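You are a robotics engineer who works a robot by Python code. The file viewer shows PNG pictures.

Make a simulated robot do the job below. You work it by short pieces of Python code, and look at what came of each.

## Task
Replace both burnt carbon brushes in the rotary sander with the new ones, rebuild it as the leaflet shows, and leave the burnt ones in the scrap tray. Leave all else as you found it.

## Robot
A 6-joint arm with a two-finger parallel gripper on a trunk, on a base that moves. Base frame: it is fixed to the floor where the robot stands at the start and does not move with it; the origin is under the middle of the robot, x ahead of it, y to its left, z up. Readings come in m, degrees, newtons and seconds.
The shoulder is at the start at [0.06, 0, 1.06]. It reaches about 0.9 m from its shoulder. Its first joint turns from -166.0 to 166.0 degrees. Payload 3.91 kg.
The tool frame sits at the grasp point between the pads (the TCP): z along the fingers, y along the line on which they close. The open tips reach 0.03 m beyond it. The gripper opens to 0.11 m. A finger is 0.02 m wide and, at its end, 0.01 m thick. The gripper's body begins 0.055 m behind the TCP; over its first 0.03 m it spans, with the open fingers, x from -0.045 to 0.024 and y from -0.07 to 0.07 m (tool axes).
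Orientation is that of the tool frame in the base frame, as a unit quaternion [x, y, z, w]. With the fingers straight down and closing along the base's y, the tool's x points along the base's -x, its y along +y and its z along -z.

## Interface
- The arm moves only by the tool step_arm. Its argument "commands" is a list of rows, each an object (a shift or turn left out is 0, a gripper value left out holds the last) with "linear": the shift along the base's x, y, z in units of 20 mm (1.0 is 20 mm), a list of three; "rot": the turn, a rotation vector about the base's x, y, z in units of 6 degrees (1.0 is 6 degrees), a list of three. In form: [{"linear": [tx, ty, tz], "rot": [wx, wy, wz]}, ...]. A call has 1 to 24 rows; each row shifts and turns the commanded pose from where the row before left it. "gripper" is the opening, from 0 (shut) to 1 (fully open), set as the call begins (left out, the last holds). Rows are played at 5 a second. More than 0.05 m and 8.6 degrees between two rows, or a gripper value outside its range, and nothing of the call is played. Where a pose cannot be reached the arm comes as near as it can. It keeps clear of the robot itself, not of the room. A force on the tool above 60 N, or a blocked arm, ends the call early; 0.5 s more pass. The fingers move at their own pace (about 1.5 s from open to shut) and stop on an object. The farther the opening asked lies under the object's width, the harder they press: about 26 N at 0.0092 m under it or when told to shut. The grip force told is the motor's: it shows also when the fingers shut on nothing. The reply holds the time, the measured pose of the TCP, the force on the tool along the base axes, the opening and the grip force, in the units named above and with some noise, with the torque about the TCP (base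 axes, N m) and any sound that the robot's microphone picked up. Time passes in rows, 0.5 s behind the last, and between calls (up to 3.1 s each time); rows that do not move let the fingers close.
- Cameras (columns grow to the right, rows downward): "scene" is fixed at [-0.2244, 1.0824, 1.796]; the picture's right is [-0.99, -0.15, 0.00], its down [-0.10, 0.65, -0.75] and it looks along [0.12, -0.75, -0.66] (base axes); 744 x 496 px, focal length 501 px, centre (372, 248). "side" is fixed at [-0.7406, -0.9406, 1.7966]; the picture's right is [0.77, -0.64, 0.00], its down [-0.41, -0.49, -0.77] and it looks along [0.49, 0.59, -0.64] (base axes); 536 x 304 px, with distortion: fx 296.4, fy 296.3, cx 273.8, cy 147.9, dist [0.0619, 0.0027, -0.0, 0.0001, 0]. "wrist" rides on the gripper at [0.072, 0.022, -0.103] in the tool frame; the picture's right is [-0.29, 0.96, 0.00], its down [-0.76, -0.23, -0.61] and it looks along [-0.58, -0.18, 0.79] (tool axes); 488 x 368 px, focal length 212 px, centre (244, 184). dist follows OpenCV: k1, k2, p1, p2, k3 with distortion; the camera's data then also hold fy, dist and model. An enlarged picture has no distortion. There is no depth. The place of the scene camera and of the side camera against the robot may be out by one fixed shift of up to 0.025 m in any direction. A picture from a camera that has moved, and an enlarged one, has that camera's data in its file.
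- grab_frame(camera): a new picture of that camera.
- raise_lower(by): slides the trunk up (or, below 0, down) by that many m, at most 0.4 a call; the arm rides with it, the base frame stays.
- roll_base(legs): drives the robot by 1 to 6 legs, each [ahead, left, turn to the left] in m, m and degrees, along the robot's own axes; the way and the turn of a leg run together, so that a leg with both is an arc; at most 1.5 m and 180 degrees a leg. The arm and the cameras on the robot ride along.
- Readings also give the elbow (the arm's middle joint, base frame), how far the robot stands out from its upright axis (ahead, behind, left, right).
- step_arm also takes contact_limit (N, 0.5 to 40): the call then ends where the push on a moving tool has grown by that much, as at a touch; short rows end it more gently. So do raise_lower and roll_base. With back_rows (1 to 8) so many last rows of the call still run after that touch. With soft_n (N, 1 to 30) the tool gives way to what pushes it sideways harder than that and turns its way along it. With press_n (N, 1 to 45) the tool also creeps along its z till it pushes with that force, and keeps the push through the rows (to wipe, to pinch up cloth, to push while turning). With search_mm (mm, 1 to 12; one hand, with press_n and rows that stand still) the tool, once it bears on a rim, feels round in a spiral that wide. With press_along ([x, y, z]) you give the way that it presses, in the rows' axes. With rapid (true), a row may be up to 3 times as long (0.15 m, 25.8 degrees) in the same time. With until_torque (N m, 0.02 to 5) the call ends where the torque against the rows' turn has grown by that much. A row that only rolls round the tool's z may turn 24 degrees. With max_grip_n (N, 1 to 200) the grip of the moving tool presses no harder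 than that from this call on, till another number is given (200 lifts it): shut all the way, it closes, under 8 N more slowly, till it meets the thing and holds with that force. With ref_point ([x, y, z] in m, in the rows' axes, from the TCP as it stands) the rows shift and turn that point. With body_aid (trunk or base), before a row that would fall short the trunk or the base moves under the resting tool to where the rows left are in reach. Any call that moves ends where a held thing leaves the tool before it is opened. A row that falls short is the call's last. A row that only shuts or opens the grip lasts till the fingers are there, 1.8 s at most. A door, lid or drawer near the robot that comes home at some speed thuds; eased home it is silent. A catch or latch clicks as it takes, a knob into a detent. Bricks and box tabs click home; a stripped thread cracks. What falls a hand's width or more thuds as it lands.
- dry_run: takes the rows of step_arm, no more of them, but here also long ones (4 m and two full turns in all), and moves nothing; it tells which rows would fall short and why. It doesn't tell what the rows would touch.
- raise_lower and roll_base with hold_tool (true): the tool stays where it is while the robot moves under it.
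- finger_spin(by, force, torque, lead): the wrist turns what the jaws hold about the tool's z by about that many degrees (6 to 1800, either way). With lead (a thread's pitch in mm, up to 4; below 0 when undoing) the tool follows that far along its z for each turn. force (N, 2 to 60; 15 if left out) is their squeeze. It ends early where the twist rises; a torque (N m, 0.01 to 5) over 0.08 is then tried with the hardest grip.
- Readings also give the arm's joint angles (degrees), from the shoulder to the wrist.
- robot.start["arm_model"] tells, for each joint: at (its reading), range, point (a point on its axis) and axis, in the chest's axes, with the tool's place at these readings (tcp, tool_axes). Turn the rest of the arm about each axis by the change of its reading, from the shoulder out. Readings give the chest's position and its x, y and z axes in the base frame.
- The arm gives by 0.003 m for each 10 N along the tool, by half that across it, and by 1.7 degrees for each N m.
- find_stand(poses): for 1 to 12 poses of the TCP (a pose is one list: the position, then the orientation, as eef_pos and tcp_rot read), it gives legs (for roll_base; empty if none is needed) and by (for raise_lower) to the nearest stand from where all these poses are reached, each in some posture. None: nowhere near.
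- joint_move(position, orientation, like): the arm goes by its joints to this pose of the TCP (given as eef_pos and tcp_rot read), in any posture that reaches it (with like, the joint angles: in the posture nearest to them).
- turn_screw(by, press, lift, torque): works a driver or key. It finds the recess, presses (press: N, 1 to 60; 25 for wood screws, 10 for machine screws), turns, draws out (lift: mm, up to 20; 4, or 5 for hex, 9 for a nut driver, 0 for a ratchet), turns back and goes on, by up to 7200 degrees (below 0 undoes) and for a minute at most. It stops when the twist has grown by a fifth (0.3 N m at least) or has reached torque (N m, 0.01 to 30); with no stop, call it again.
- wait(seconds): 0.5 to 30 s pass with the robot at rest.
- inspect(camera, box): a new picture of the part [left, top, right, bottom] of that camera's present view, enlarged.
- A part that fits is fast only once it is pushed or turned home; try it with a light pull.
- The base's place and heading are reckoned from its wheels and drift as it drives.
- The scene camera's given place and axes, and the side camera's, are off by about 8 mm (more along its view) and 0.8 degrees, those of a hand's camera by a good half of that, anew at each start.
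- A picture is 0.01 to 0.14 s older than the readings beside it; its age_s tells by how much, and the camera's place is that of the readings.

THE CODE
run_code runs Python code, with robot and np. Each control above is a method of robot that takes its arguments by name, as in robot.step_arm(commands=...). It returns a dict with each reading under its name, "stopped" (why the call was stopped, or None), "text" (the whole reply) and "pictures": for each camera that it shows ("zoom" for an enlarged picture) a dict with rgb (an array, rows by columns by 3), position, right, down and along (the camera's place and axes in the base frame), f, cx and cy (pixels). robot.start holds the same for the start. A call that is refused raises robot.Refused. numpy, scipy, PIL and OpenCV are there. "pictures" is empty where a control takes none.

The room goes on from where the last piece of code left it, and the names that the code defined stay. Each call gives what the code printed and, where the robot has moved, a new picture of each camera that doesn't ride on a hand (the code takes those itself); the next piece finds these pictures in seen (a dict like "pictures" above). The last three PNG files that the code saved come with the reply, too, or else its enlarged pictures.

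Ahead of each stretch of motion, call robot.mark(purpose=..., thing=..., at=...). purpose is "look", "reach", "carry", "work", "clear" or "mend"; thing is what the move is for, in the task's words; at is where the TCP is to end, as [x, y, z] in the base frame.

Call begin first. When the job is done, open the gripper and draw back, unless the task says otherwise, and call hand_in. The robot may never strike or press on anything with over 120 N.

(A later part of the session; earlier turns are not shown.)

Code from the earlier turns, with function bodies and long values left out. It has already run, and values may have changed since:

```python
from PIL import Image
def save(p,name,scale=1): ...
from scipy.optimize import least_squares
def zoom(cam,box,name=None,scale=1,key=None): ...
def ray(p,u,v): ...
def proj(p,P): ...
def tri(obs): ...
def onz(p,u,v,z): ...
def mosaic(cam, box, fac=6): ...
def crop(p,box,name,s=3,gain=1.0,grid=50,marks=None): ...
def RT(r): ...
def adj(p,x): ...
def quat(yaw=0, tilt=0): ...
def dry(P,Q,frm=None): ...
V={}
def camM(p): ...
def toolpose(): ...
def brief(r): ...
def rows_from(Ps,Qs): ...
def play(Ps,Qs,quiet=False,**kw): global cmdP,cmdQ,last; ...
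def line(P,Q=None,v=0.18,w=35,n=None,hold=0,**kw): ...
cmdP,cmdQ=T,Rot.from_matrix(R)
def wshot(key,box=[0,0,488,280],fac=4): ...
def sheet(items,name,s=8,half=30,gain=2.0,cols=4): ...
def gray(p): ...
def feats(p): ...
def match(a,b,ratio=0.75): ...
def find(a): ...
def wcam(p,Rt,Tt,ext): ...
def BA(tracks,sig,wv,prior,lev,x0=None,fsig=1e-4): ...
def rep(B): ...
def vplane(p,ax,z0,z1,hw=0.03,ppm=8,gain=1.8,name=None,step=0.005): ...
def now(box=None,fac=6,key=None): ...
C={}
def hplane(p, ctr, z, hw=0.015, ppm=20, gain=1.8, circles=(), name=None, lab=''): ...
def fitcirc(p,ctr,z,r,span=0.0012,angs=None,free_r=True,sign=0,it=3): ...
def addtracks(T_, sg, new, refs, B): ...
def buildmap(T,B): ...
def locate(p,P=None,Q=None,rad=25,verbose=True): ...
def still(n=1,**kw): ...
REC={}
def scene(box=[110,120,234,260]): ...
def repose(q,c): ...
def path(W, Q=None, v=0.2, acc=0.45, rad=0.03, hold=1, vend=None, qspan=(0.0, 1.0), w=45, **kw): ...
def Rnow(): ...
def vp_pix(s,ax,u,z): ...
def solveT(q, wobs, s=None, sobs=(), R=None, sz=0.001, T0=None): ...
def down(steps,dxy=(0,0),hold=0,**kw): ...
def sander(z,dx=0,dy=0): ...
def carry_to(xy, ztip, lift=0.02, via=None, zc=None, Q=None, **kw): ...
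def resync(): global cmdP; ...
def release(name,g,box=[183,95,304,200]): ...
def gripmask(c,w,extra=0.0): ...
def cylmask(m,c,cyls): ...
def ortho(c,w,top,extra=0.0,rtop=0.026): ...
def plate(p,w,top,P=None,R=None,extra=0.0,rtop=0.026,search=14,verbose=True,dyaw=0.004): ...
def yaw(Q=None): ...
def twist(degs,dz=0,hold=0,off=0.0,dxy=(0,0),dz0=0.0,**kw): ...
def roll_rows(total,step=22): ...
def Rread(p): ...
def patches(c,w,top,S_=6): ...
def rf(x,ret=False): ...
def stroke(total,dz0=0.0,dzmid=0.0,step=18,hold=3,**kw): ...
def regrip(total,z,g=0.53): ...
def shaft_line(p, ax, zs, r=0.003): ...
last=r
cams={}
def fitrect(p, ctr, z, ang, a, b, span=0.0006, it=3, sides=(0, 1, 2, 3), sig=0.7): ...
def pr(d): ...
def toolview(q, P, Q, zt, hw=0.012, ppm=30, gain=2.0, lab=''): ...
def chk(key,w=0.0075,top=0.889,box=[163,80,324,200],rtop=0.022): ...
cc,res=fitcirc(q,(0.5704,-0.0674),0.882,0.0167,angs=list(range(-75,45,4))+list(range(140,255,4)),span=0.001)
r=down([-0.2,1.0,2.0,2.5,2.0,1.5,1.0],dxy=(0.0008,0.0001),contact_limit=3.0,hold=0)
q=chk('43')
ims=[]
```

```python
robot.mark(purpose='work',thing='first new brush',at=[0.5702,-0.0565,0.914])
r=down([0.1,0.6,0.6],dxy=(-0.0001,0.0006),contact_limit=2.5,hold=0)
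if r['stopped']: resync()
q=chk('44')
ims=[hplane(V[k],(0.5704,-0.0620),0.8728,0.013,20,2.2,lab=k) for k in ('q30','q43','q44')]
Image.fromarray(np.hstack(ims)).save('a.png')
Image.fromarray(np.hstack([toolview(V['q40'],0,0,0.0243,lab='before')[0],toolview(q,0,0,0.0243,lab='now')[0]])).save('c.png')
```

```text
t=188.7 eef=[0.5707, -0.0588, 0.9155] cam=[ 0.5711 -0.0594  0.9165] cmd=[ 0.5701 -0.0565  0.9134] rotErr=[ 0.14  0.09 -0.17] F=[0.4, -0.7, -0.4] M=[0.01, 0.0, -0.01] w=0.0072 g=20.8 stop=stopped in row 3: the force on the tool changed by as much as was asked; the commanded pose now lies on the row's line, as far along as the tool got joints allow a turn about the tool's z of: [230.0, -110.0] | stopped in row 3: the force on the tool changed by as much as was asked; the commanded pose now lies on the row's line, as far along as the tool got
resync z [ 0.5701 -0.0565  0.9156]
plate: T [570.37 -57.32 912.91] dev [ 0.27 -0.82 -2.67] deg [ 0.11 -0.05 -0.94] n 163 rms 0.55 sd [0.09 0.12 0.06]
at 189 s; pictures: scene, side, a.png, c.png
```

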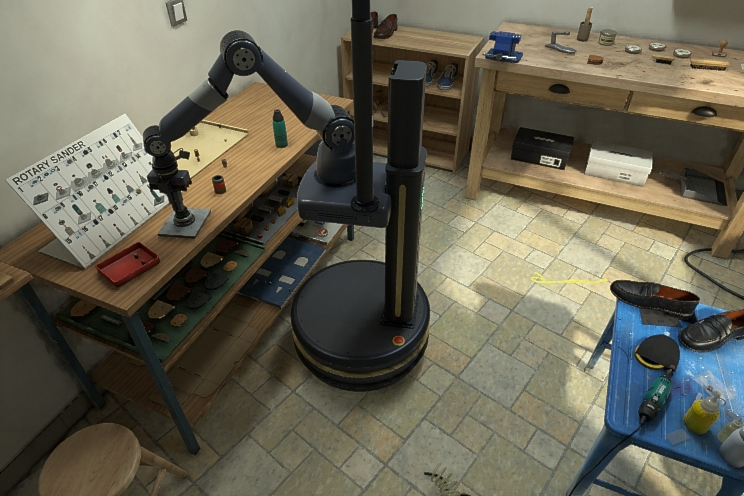

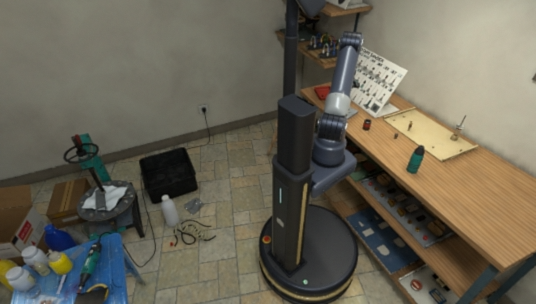

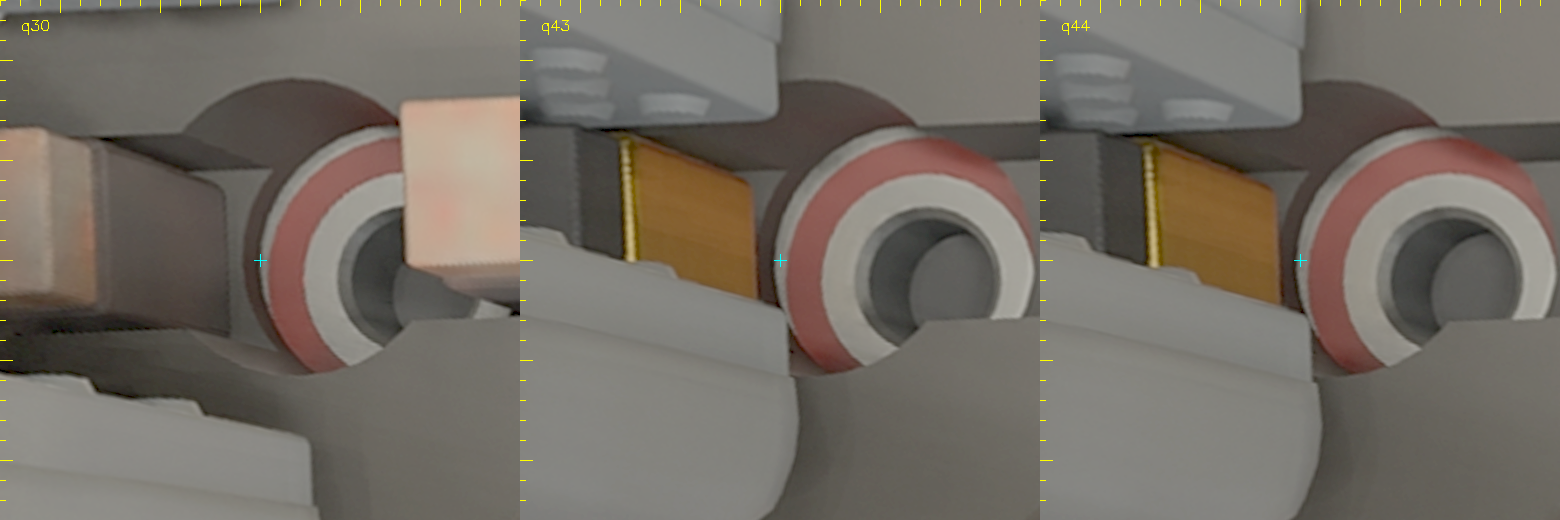

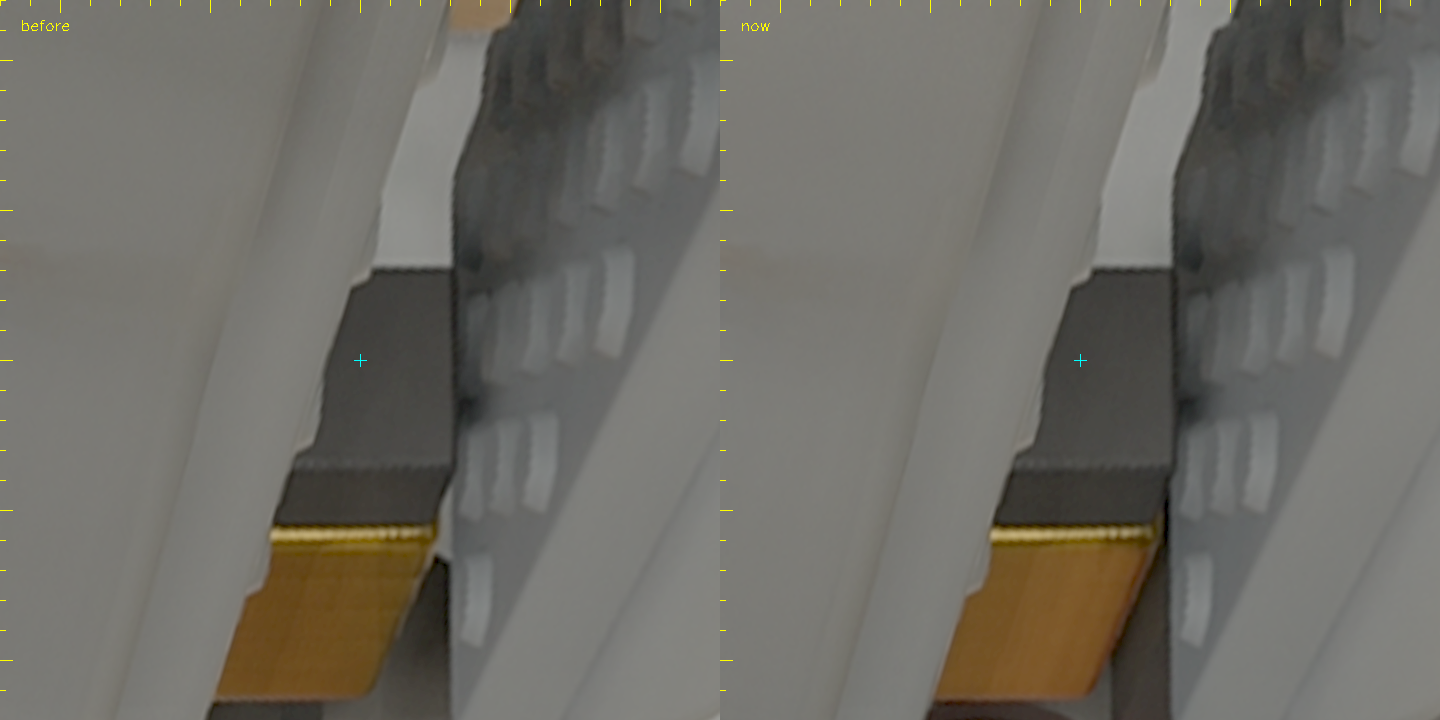

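```python
r=down([-0.4],dxy=(0.0,0.0007),contact_limit=3,hold=1)
if r['stopped']: resync()
q=chk('45')
ims=[hplane(V[k],(0.5704,-0.0620),0.8728,0.013,20,2.2,lab=k) for k in ('q30','q44','q45')]
Image.fromarray(np.hstack(ims)).save('a.png')
```

```text
t=189.2 eef=[0.5701, -0.0567, 0.9179] cam=[ 0.5703 -0.0578  0.915 ] cmd=[ 0.5701 -0.0558  0.916 ] rotErr=[ 0.16 -0.01 -0.11] F=[-0.2, 0.3, 0.7] M=[0.0, 0.01, 0.0] w=0.0072 g=20.5 stop=None joints allow a turn about the tool's z of: [230.0, -110.0]
plate: T [570.13 -56.4  913.06] dev [ 0.03 -0.6  -2.92] deg [ 0.05 -0.01 -0.98] n 174 rms 0.54 sd [0.07 0.09 0.06]
at 189 s; pictures: scene, side, a.png
```

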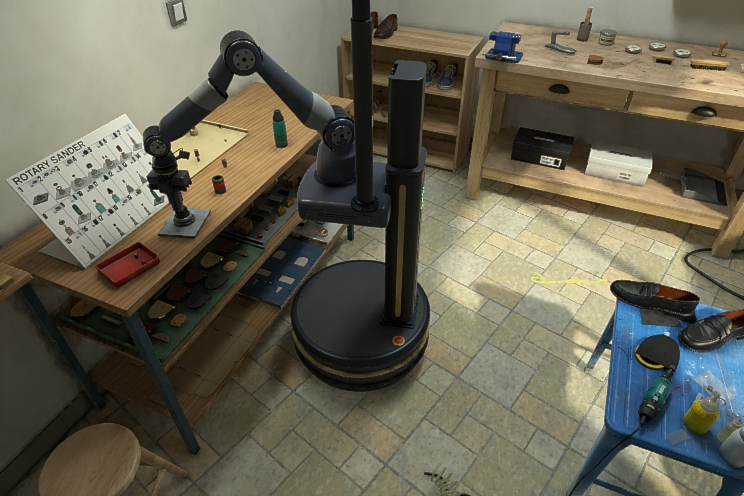

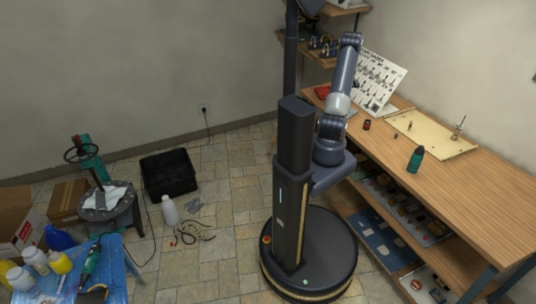

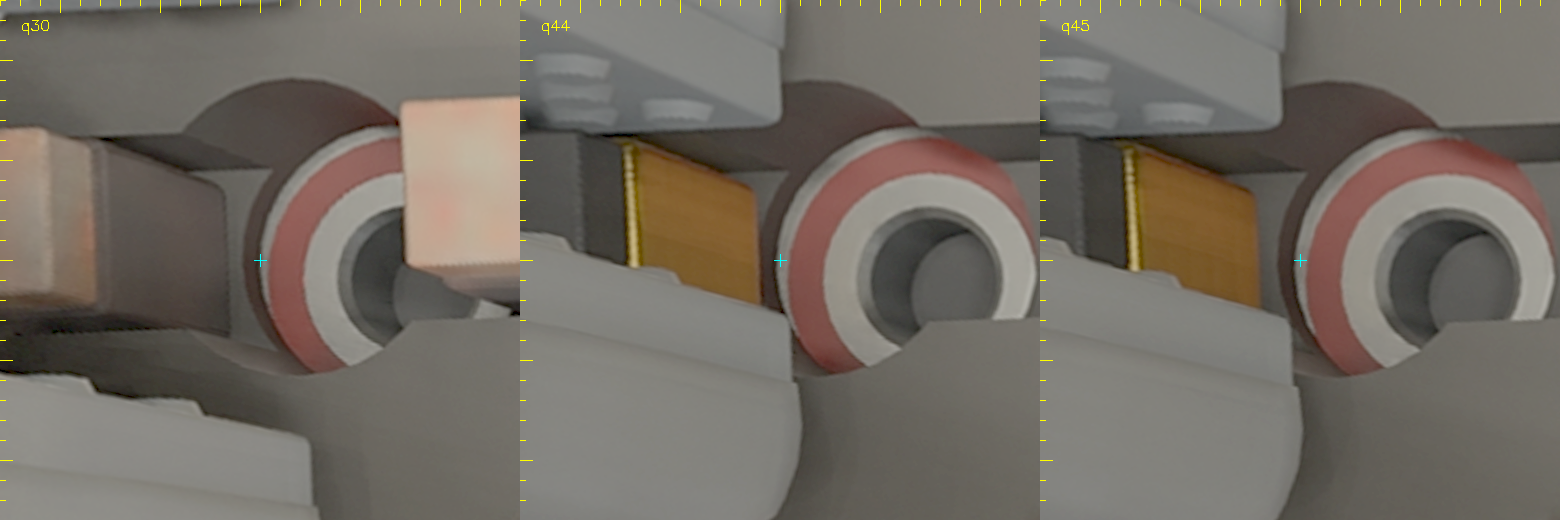

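```python
release('first new brush',0.165,[163,80,324,200])
Q2=quat(107.8); tgt=np.array([0.7043,-0.6868,0.882])
W=[[cmdP[0],cmdP[1],0.96],[0.655,-0.60,0.96],[tgt[0],tgt[1],0.935],tgt]
Ps,Qs=path(W,Q2,v=0.24,acc=0.5,rad=[0.025,0.06,0.035],qspan=(0.1,0.9),plan=True); print(len(Ps))
for P_,Q_ in zip(Ps,Qs): print(np.round(P_,4),round(yaw(Q_),1))
print(robot.dry_run(commands=rows_from(Ps,Qs)[:24])['text'])
```

```text
t=189.8 eef=[0.57, -0.0569, 0.918] cam=[ 0.5703 -0.058   0.9151] cmd=[ 0.5701 -0.0558  0.916 ] rotErr=[ 0.08  0.05 -0.11] F=[-0.5, -0.3, 0.1] M=[0.01, 0.02, -0.04] w=0.0181 g=0.1 stop=None mean force: [-0.35, -0.05, -0.19] | joints allow a turn about the tool's z of: [230.0, -110.0]
22
[ 0.5701 -0.0558  0.926 ] 93.2
[ 0.5704 -0.0577  0.9437] 93.2
[ 0.5723 -0.0697  0.9545] 93.2
[ 0.5766 -0.0974  0.9598] 93.2
[ 0.5834 -0.1411  0.96  ] 93.4
[ 0.5905 -0.1866  0.96  ] 94.2
[ 0.5976 -0.2322  0.96  ] 95.3
[ 0.6047 -0.2777  0.96  ] 96.6
[ 0.6118 -0.3233  0.96  ] 98.2
[ 0.6189 -0.3688  0.96  ] 99.9
[ 0.626  -0.4144  0.96  ] 101.7
[ 0.6331 -0.4599  0.96  ] 103.3
[ 0.6403 -0.5055  0.96  ] 104.9
[ 0.6475 -0.551   0.9599] 106.2
[ 0.6584 -0.5945  0.957 ] 107.1
[ 0.6724 -0.6297  0.951 ] 107.6
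[ 0.6869 -0.6561  0.9438] 107.8
[ 0.6974 -0.6747  0.934 ] 107.8
[ 0.703  -0.6846  0.9172] 107.8
[ 0.7043 -0.6868  0.8983] 107.8
[ 0.7043 -0.6868  0.8865] 107.8
[ 0.7043 -0.6868  0.882 ] 107.8
every row is in reach
at 190 s; pictures: scene, side, a.png
```

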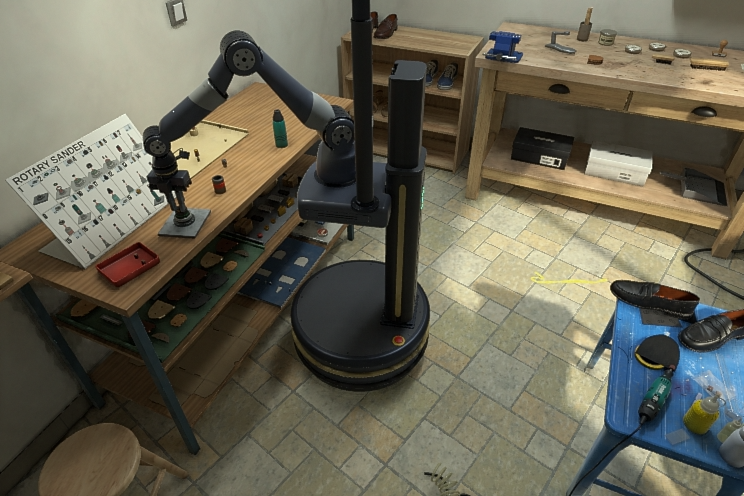

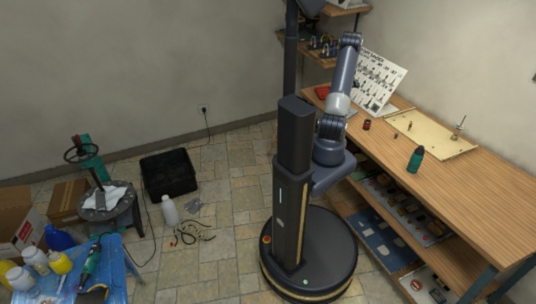

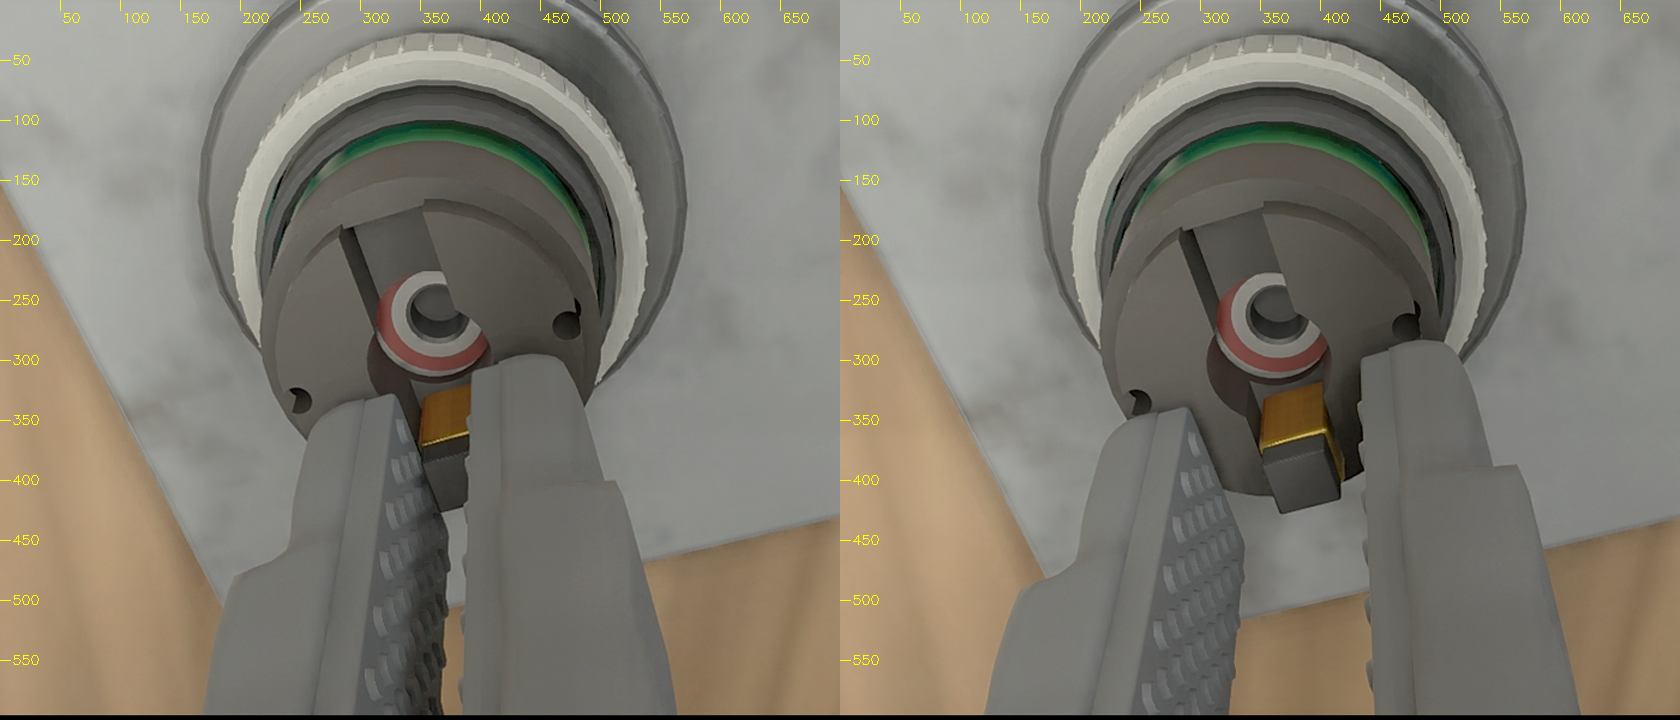

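```python
robot.mark(purpose='reach',thing='second new brush',at=[0.7043,-0.6868,0.868])
play(Ps+[Ps[-1]],Qs+[Qs[-1]])
q=now([163,80,324,200],6,key='q46'); s=scene([170,90,250,160]); V['s46']=s
crop(q,[0,0,966,720],'a.png',1.1,1.8)
h,c_=toolview(q,0,0,0.0384,hw=0.02,ppm=20); Image.fromarray(h).save('b.png')
crop(s,[0,0,480,420],'c.png',2,1.6)
```

```text
t=195.2 eef=[0.7041, -0.6881, 0.8831] cam=[ 0.7038 -0.688   0.8817] cmd=[ 0.7043 -0.6868  0.882 ] rotErr=[-0.28 -0.14  0.  ] F=[-0.5, 0.4, 0.1] M=[0.03, -0.01, 0.01] w=0.0181 g=0.1 stop=None joints allow a turn about the tool's z of: [310.0, -30.0]
at 195 s; pictures: scene, side, a.png, b.png, c.png
```

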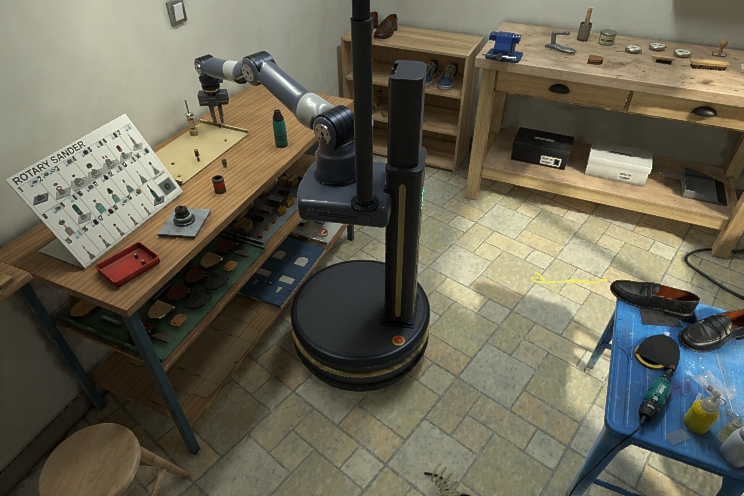

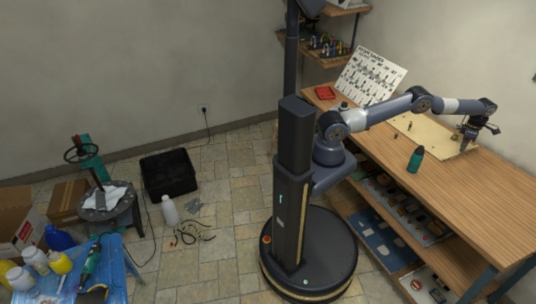

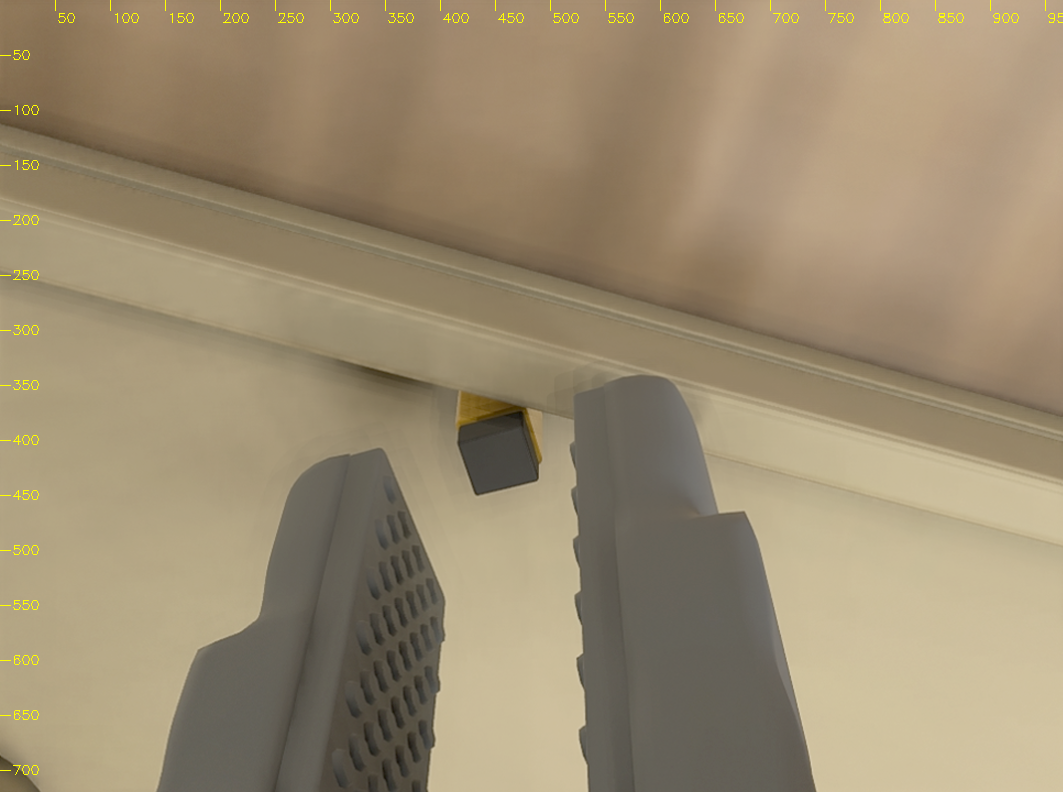

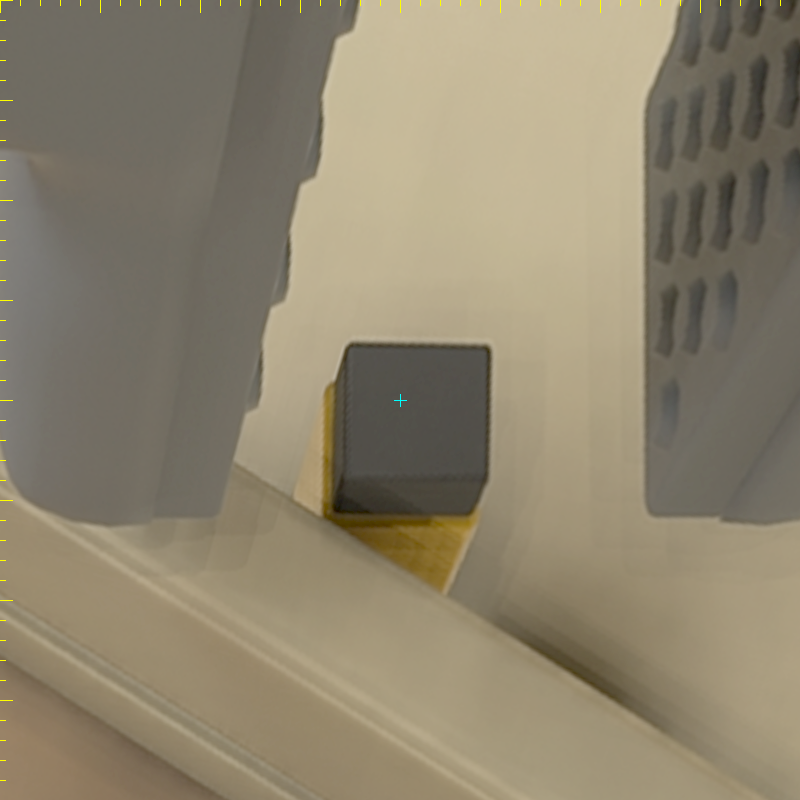

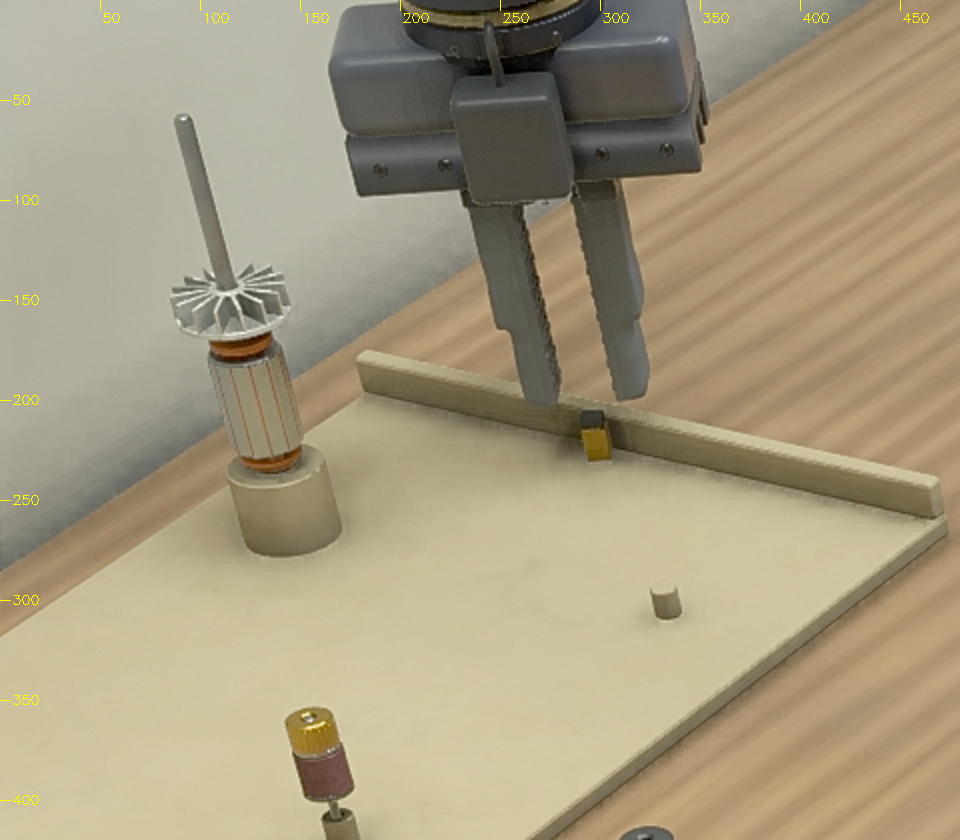

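```python
s=V['s46']
crop(s,[255,175,345,245],'a.png',12,2.0,grid=10)
crop(V['q46'],[330,270,600,480],'b.png',4.5,2.0,grid=20)
crop(cams['v25'],[330,0,500,170],'c.png',6,2.0,grid=10)
```

```text
at 195 s; pictures: a.png, b.png, c.png
```

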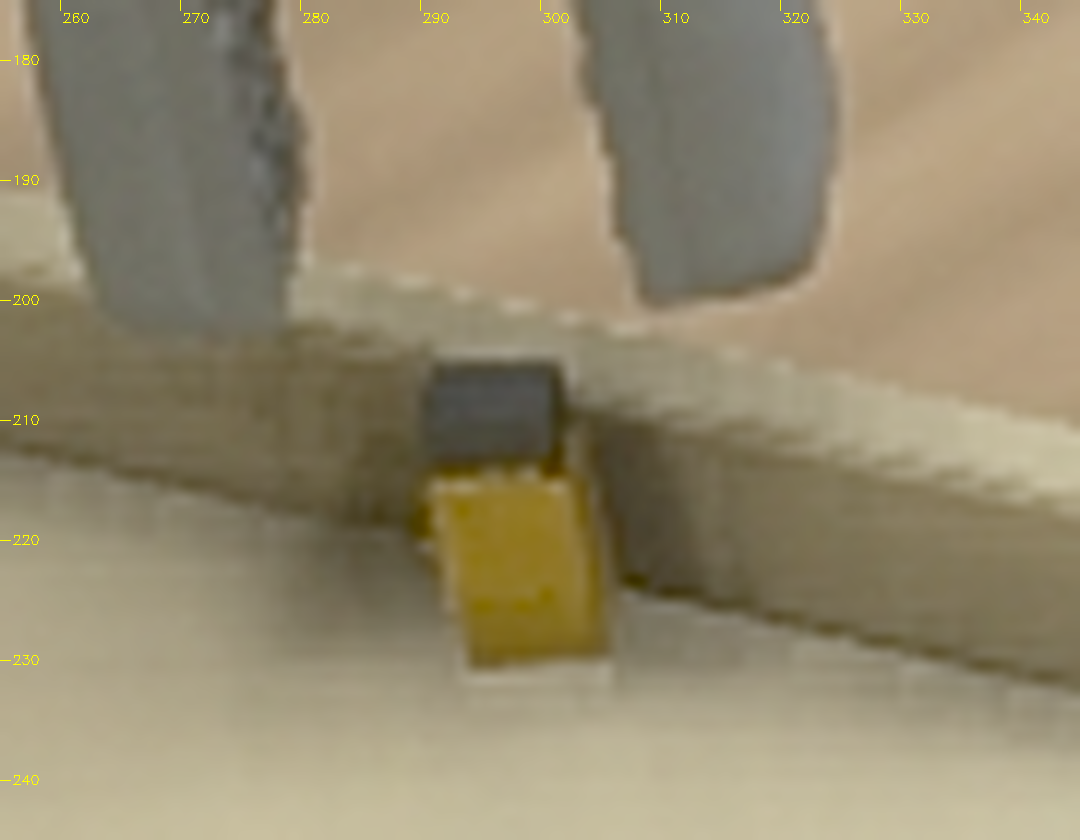

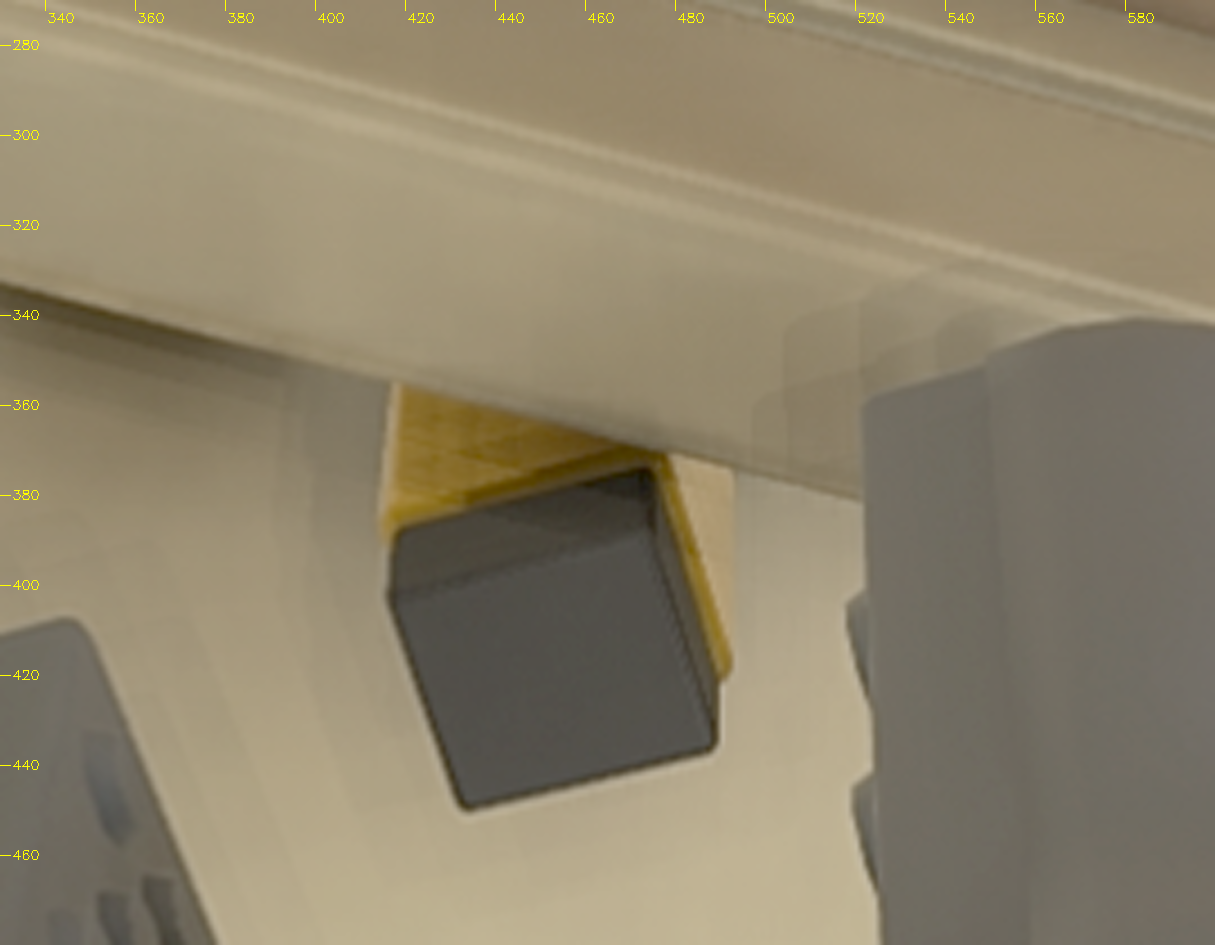

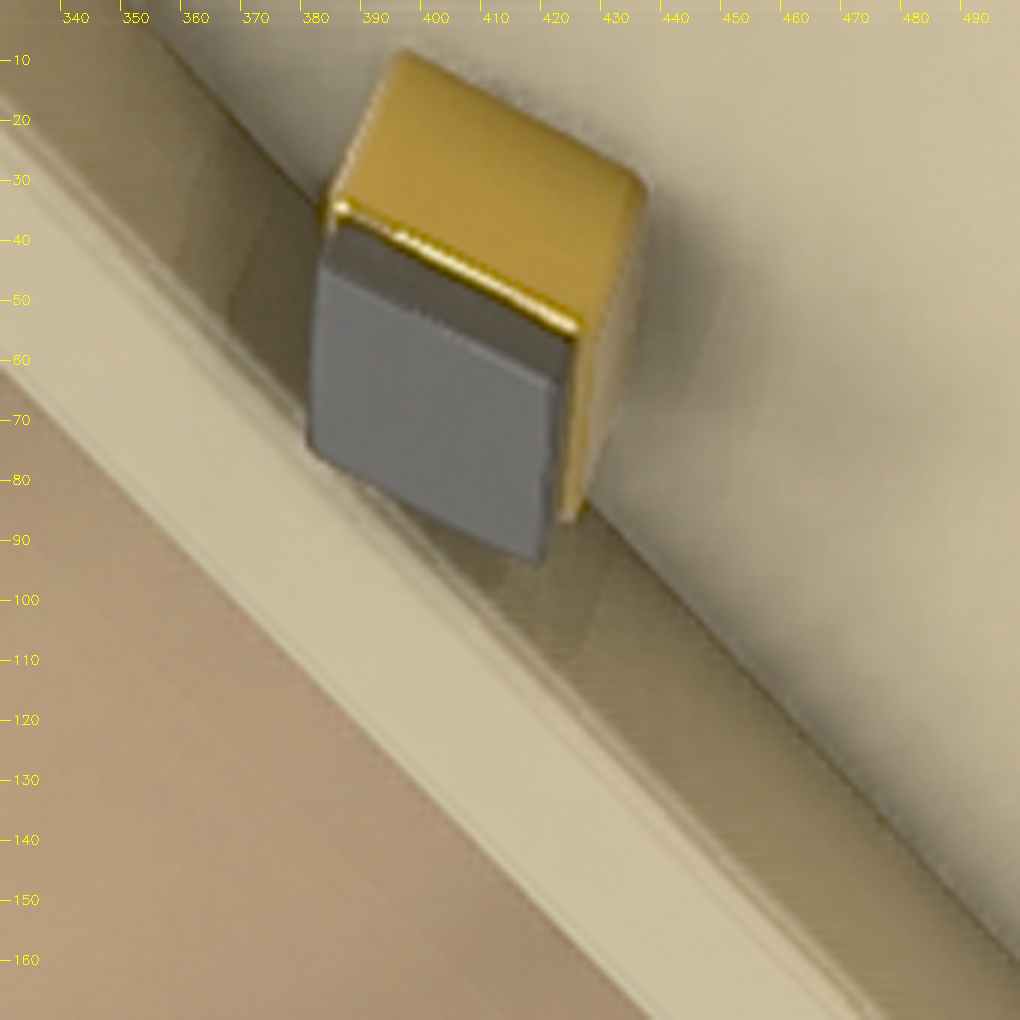

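```python
r=down([4,3.5,2.2,1.2,0.8],dxy=(0.0016,0.0),contact_limit=2.0)
if r['stopped']: resync()
q=now([163,80,324,200],6,key='q47'); s=scene([195,105,240,150]); V['s47']=s
h,c_=toolview(q,0,0,0.0267,hw=0.016,ppm=25); Image.fromarray(h).save('b.png')
pr(fitrect(c_,(0.0,0.0006),-0.0267,0,0.0034,0.0036,span=0.0008))
crop(s,[255-150,175-90,345-150,245-90],'a.png',12,2.0,grid=10)
```

```text
t=196.8 eef=[0.7064, -0.6874, 0.8713] cam=[ 0.7051 -0.6872  0.87  ] cmd=[ 0.7059 -0.6868  0.8703] rotErr=[-0.19 -0.04  0.02] F=[0.5, 0.0, 0.7] M=[0.02, 0.0, -0.01] w=0.0181 g=0.0 stop=stopped in row 5: the force on the tool changed by as much as was asked; the commanded pose now lies on the row's line, as far along as the tool got joints allow a turn about the tool's z of: [310.0, -30.0] | stopped in row 5: the force on the tool changed by as much as was asked; the commanded pose now lies on the row's line, as far along as the tool got
resync z [ 0.7059 -0.6868  0.8702]
{'c': array([-1.06,  1.35]), 'ang': np.float64(-1.16), 'a': np.float64(6.67), 'b': np.float64(7.85), 'res': np.float64(0.02)}
at 197 s; pictures: scene, side, b.png, a.png
```

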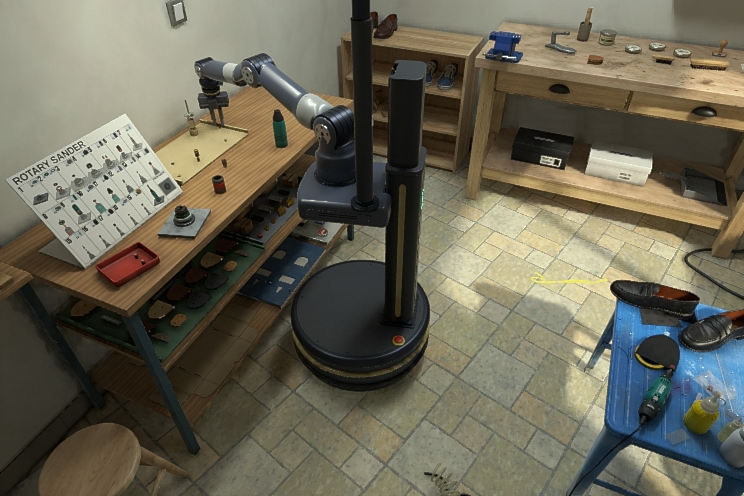

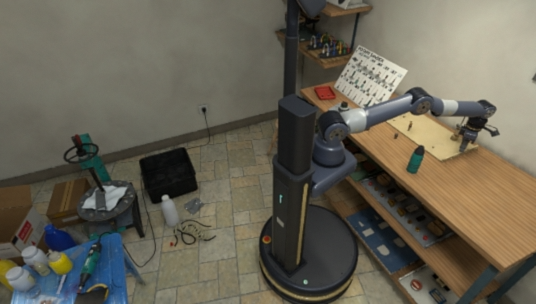

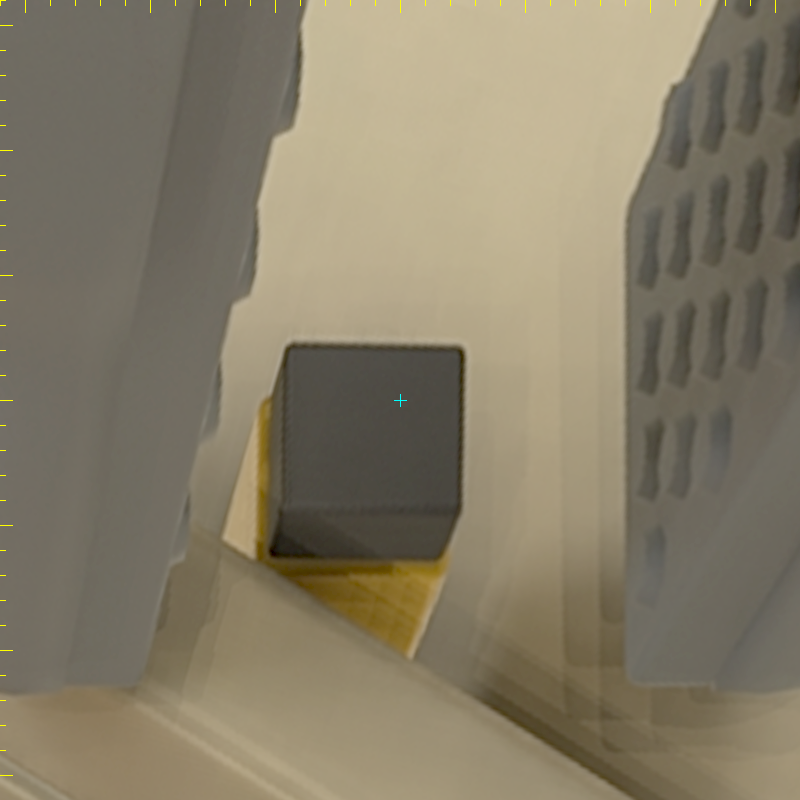

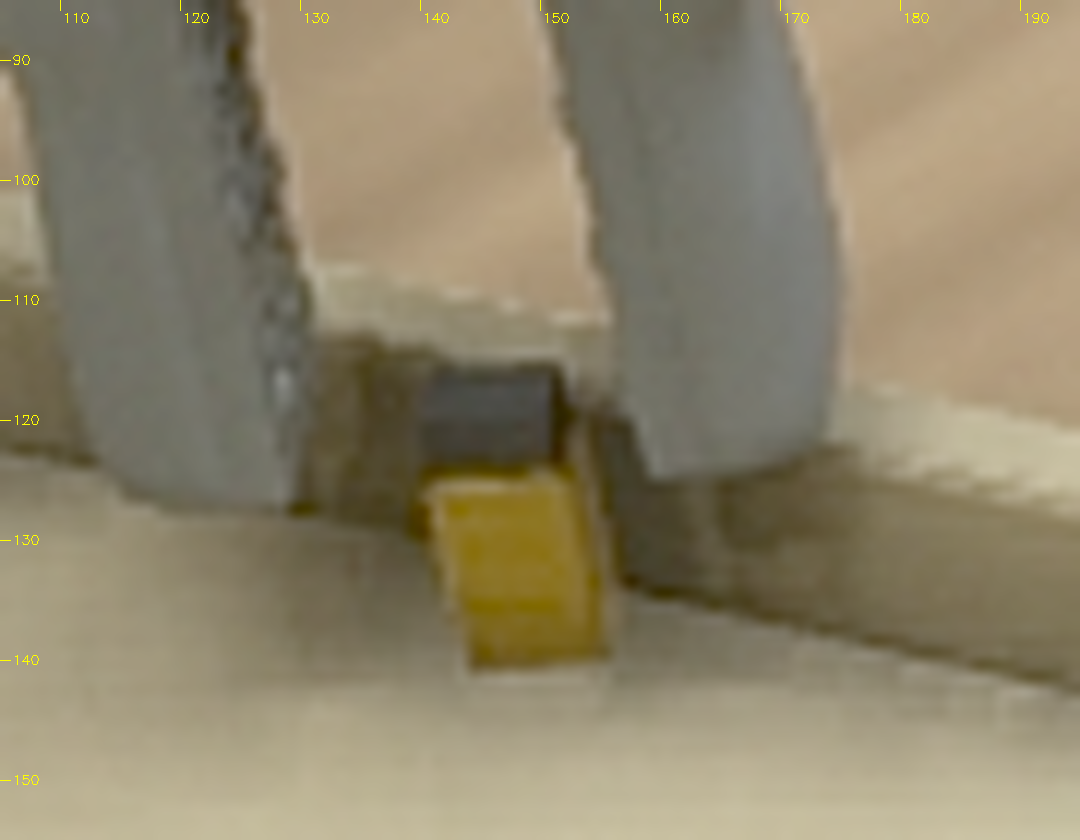

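```python
s=V['s47']; R_=cmdQ.as_matrix()
# tips' near inner corners seen in the scene picture
tipsuv=np.array([[129.6,127.0],[159.5,125.0]]); topuv=np.array([[140.3,119.3],[151.5,118.8]]); botuv=np.array([[144.3,140.6],[155.7,139.8]])
def f(x):
    T=x[:3]; r=[]
    for sg,uv in zip((-1,1),tipsuv): r+=list(proj(s,T+R_@np.array([-0.010,sg*0.00905,0.030]))-uv)
    zt=x[3]; sl=(0.0267-zt)
    cx_=0.00106+sl*0.55; cy_=0.001+sl*0.19
    for sg,uv in zip((-1,1),topuv): r+=list(proj(s,T+R_@np.array([cx_-0.0034,cy_+sg*0.0036,zt]))-uv)
    for sg,uv in zip((-1,1),botuv): r+=list(proj(s,T+R_@np.array([cx_-0.0037,cy_+sg*0.0039,zt+0.016]))-uv)
    r+=list((T-cmdP-[0.0012,-0.005,-0.0015])/0.004)
    return np.array(r)
so=least_squares(f,np.r_[cmdP,0.0267],x_scale=1e-3); print(so.x,np.round(so.fun,1))
# scale comparison with the first new brush
a=toolview(V['q38'] if 'Tt' in V['q38'] else C['q38'],0,0,0.0243,hw=0.008,ppm=50)[0]; b=toolview(C['q47'],0,0,0.0267,hw=0.008,ppm=50)[0]
Image.fromarray(np.hstack([a,b])).save('a.png')
```

```text
[ 0.7071 -0.6923  0.8702  0.0282] [ 1.3 -0.  -1.6  0.1  0.1 -0.  -0.4 -0.3  0.3  0.2  0.4  0.1 -0.  -0.1  0.4]
at 197 s; pictures: a.png
```

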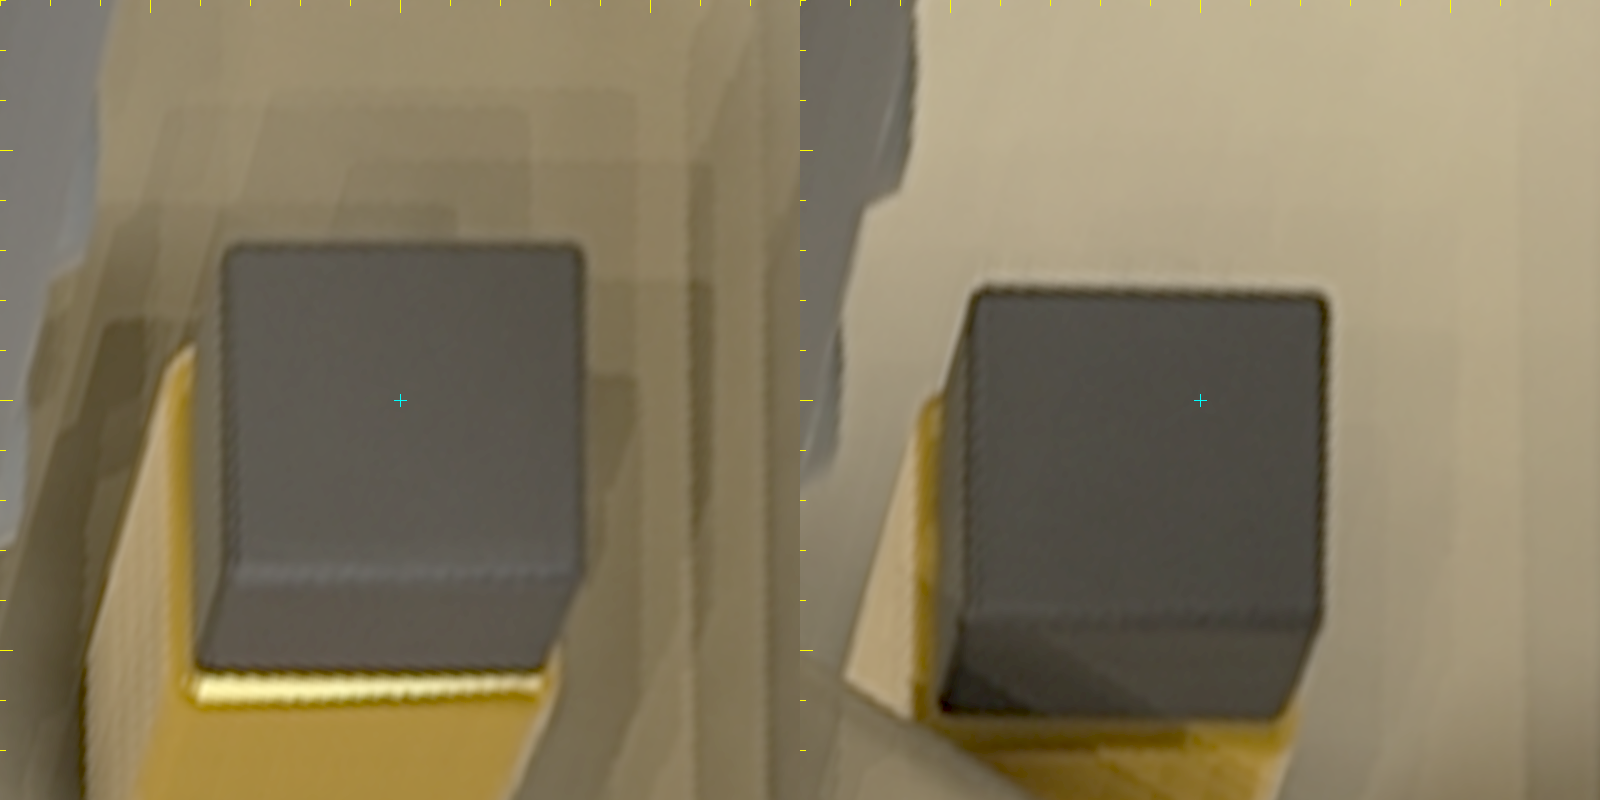

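```python
still(2,gripper=0.0,max_grip_n=10)
q0=now([163,80,324,200],6,key='q48')
print(last['width'],last['grasp_force'])
h0,c_=toolview(q0,0,0,0.0275,hw=0.014,ppm=25)
if 0.0055<last['width']<0.008:
    robot.mark(purpose='carry',thing='second new brush',at=[0.5712,-0.0792,0.9185])
    P0=cmdP.copy()
    play([P0+[0,0.0005,0.002],P0+[0,0.0015,0.008],P0+[-0.001,0.003,0.016],P0+[-0.002,0.004,0.021]],[cmdQ]*4)
q=now([163,80,324,200],6,key='q49'); s=scene([195,100,240,150]); V['s49']=s
h1,c_=toolview(q,0,0,0.0275,hw=0.014,ppm=25); Image.fromarray(np.hstack([h0,h1])).save('b.png')
crop(s,[90,60,210,190],'a.png',7,2.0,grid=10)
```

```text
t=197.9 eef=[0.7067, -0.6876, 0.8716] cam=[ 0.7064 -0.6886  0.8705] cmd=[ 0.7059 -0.6868  0.8702] rotErr=[-0.04  0.03  0.02] F=[-0.2, 1.1, 0.1] M=[0.02, 0.01, 0.04] w=0.0067 g=21.5 stop=None mean force: [0.25, 0.23, -0.07] | joints allow a turn about the tool's z of: [310.0, -30.0]
0.0067 21.5
t=199.2 eef=[0.7037, -0.6842, 0.8945] cam=[ 0.7034 -0.6842  0.8924] cmd=[ 0.7039 -0.6828  0.8912] rotErr=[-0.05  0.19  0.02] F=[-0.7, 0.4, 0.7] M=[-0.01, -0.01, -0.01] w=0.0067 g=21.1 stop=None joints allow a turn about the tool's z of: [310.0, -30.0]
at 199 s; pictures: scene, side, b.png, a.png
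```

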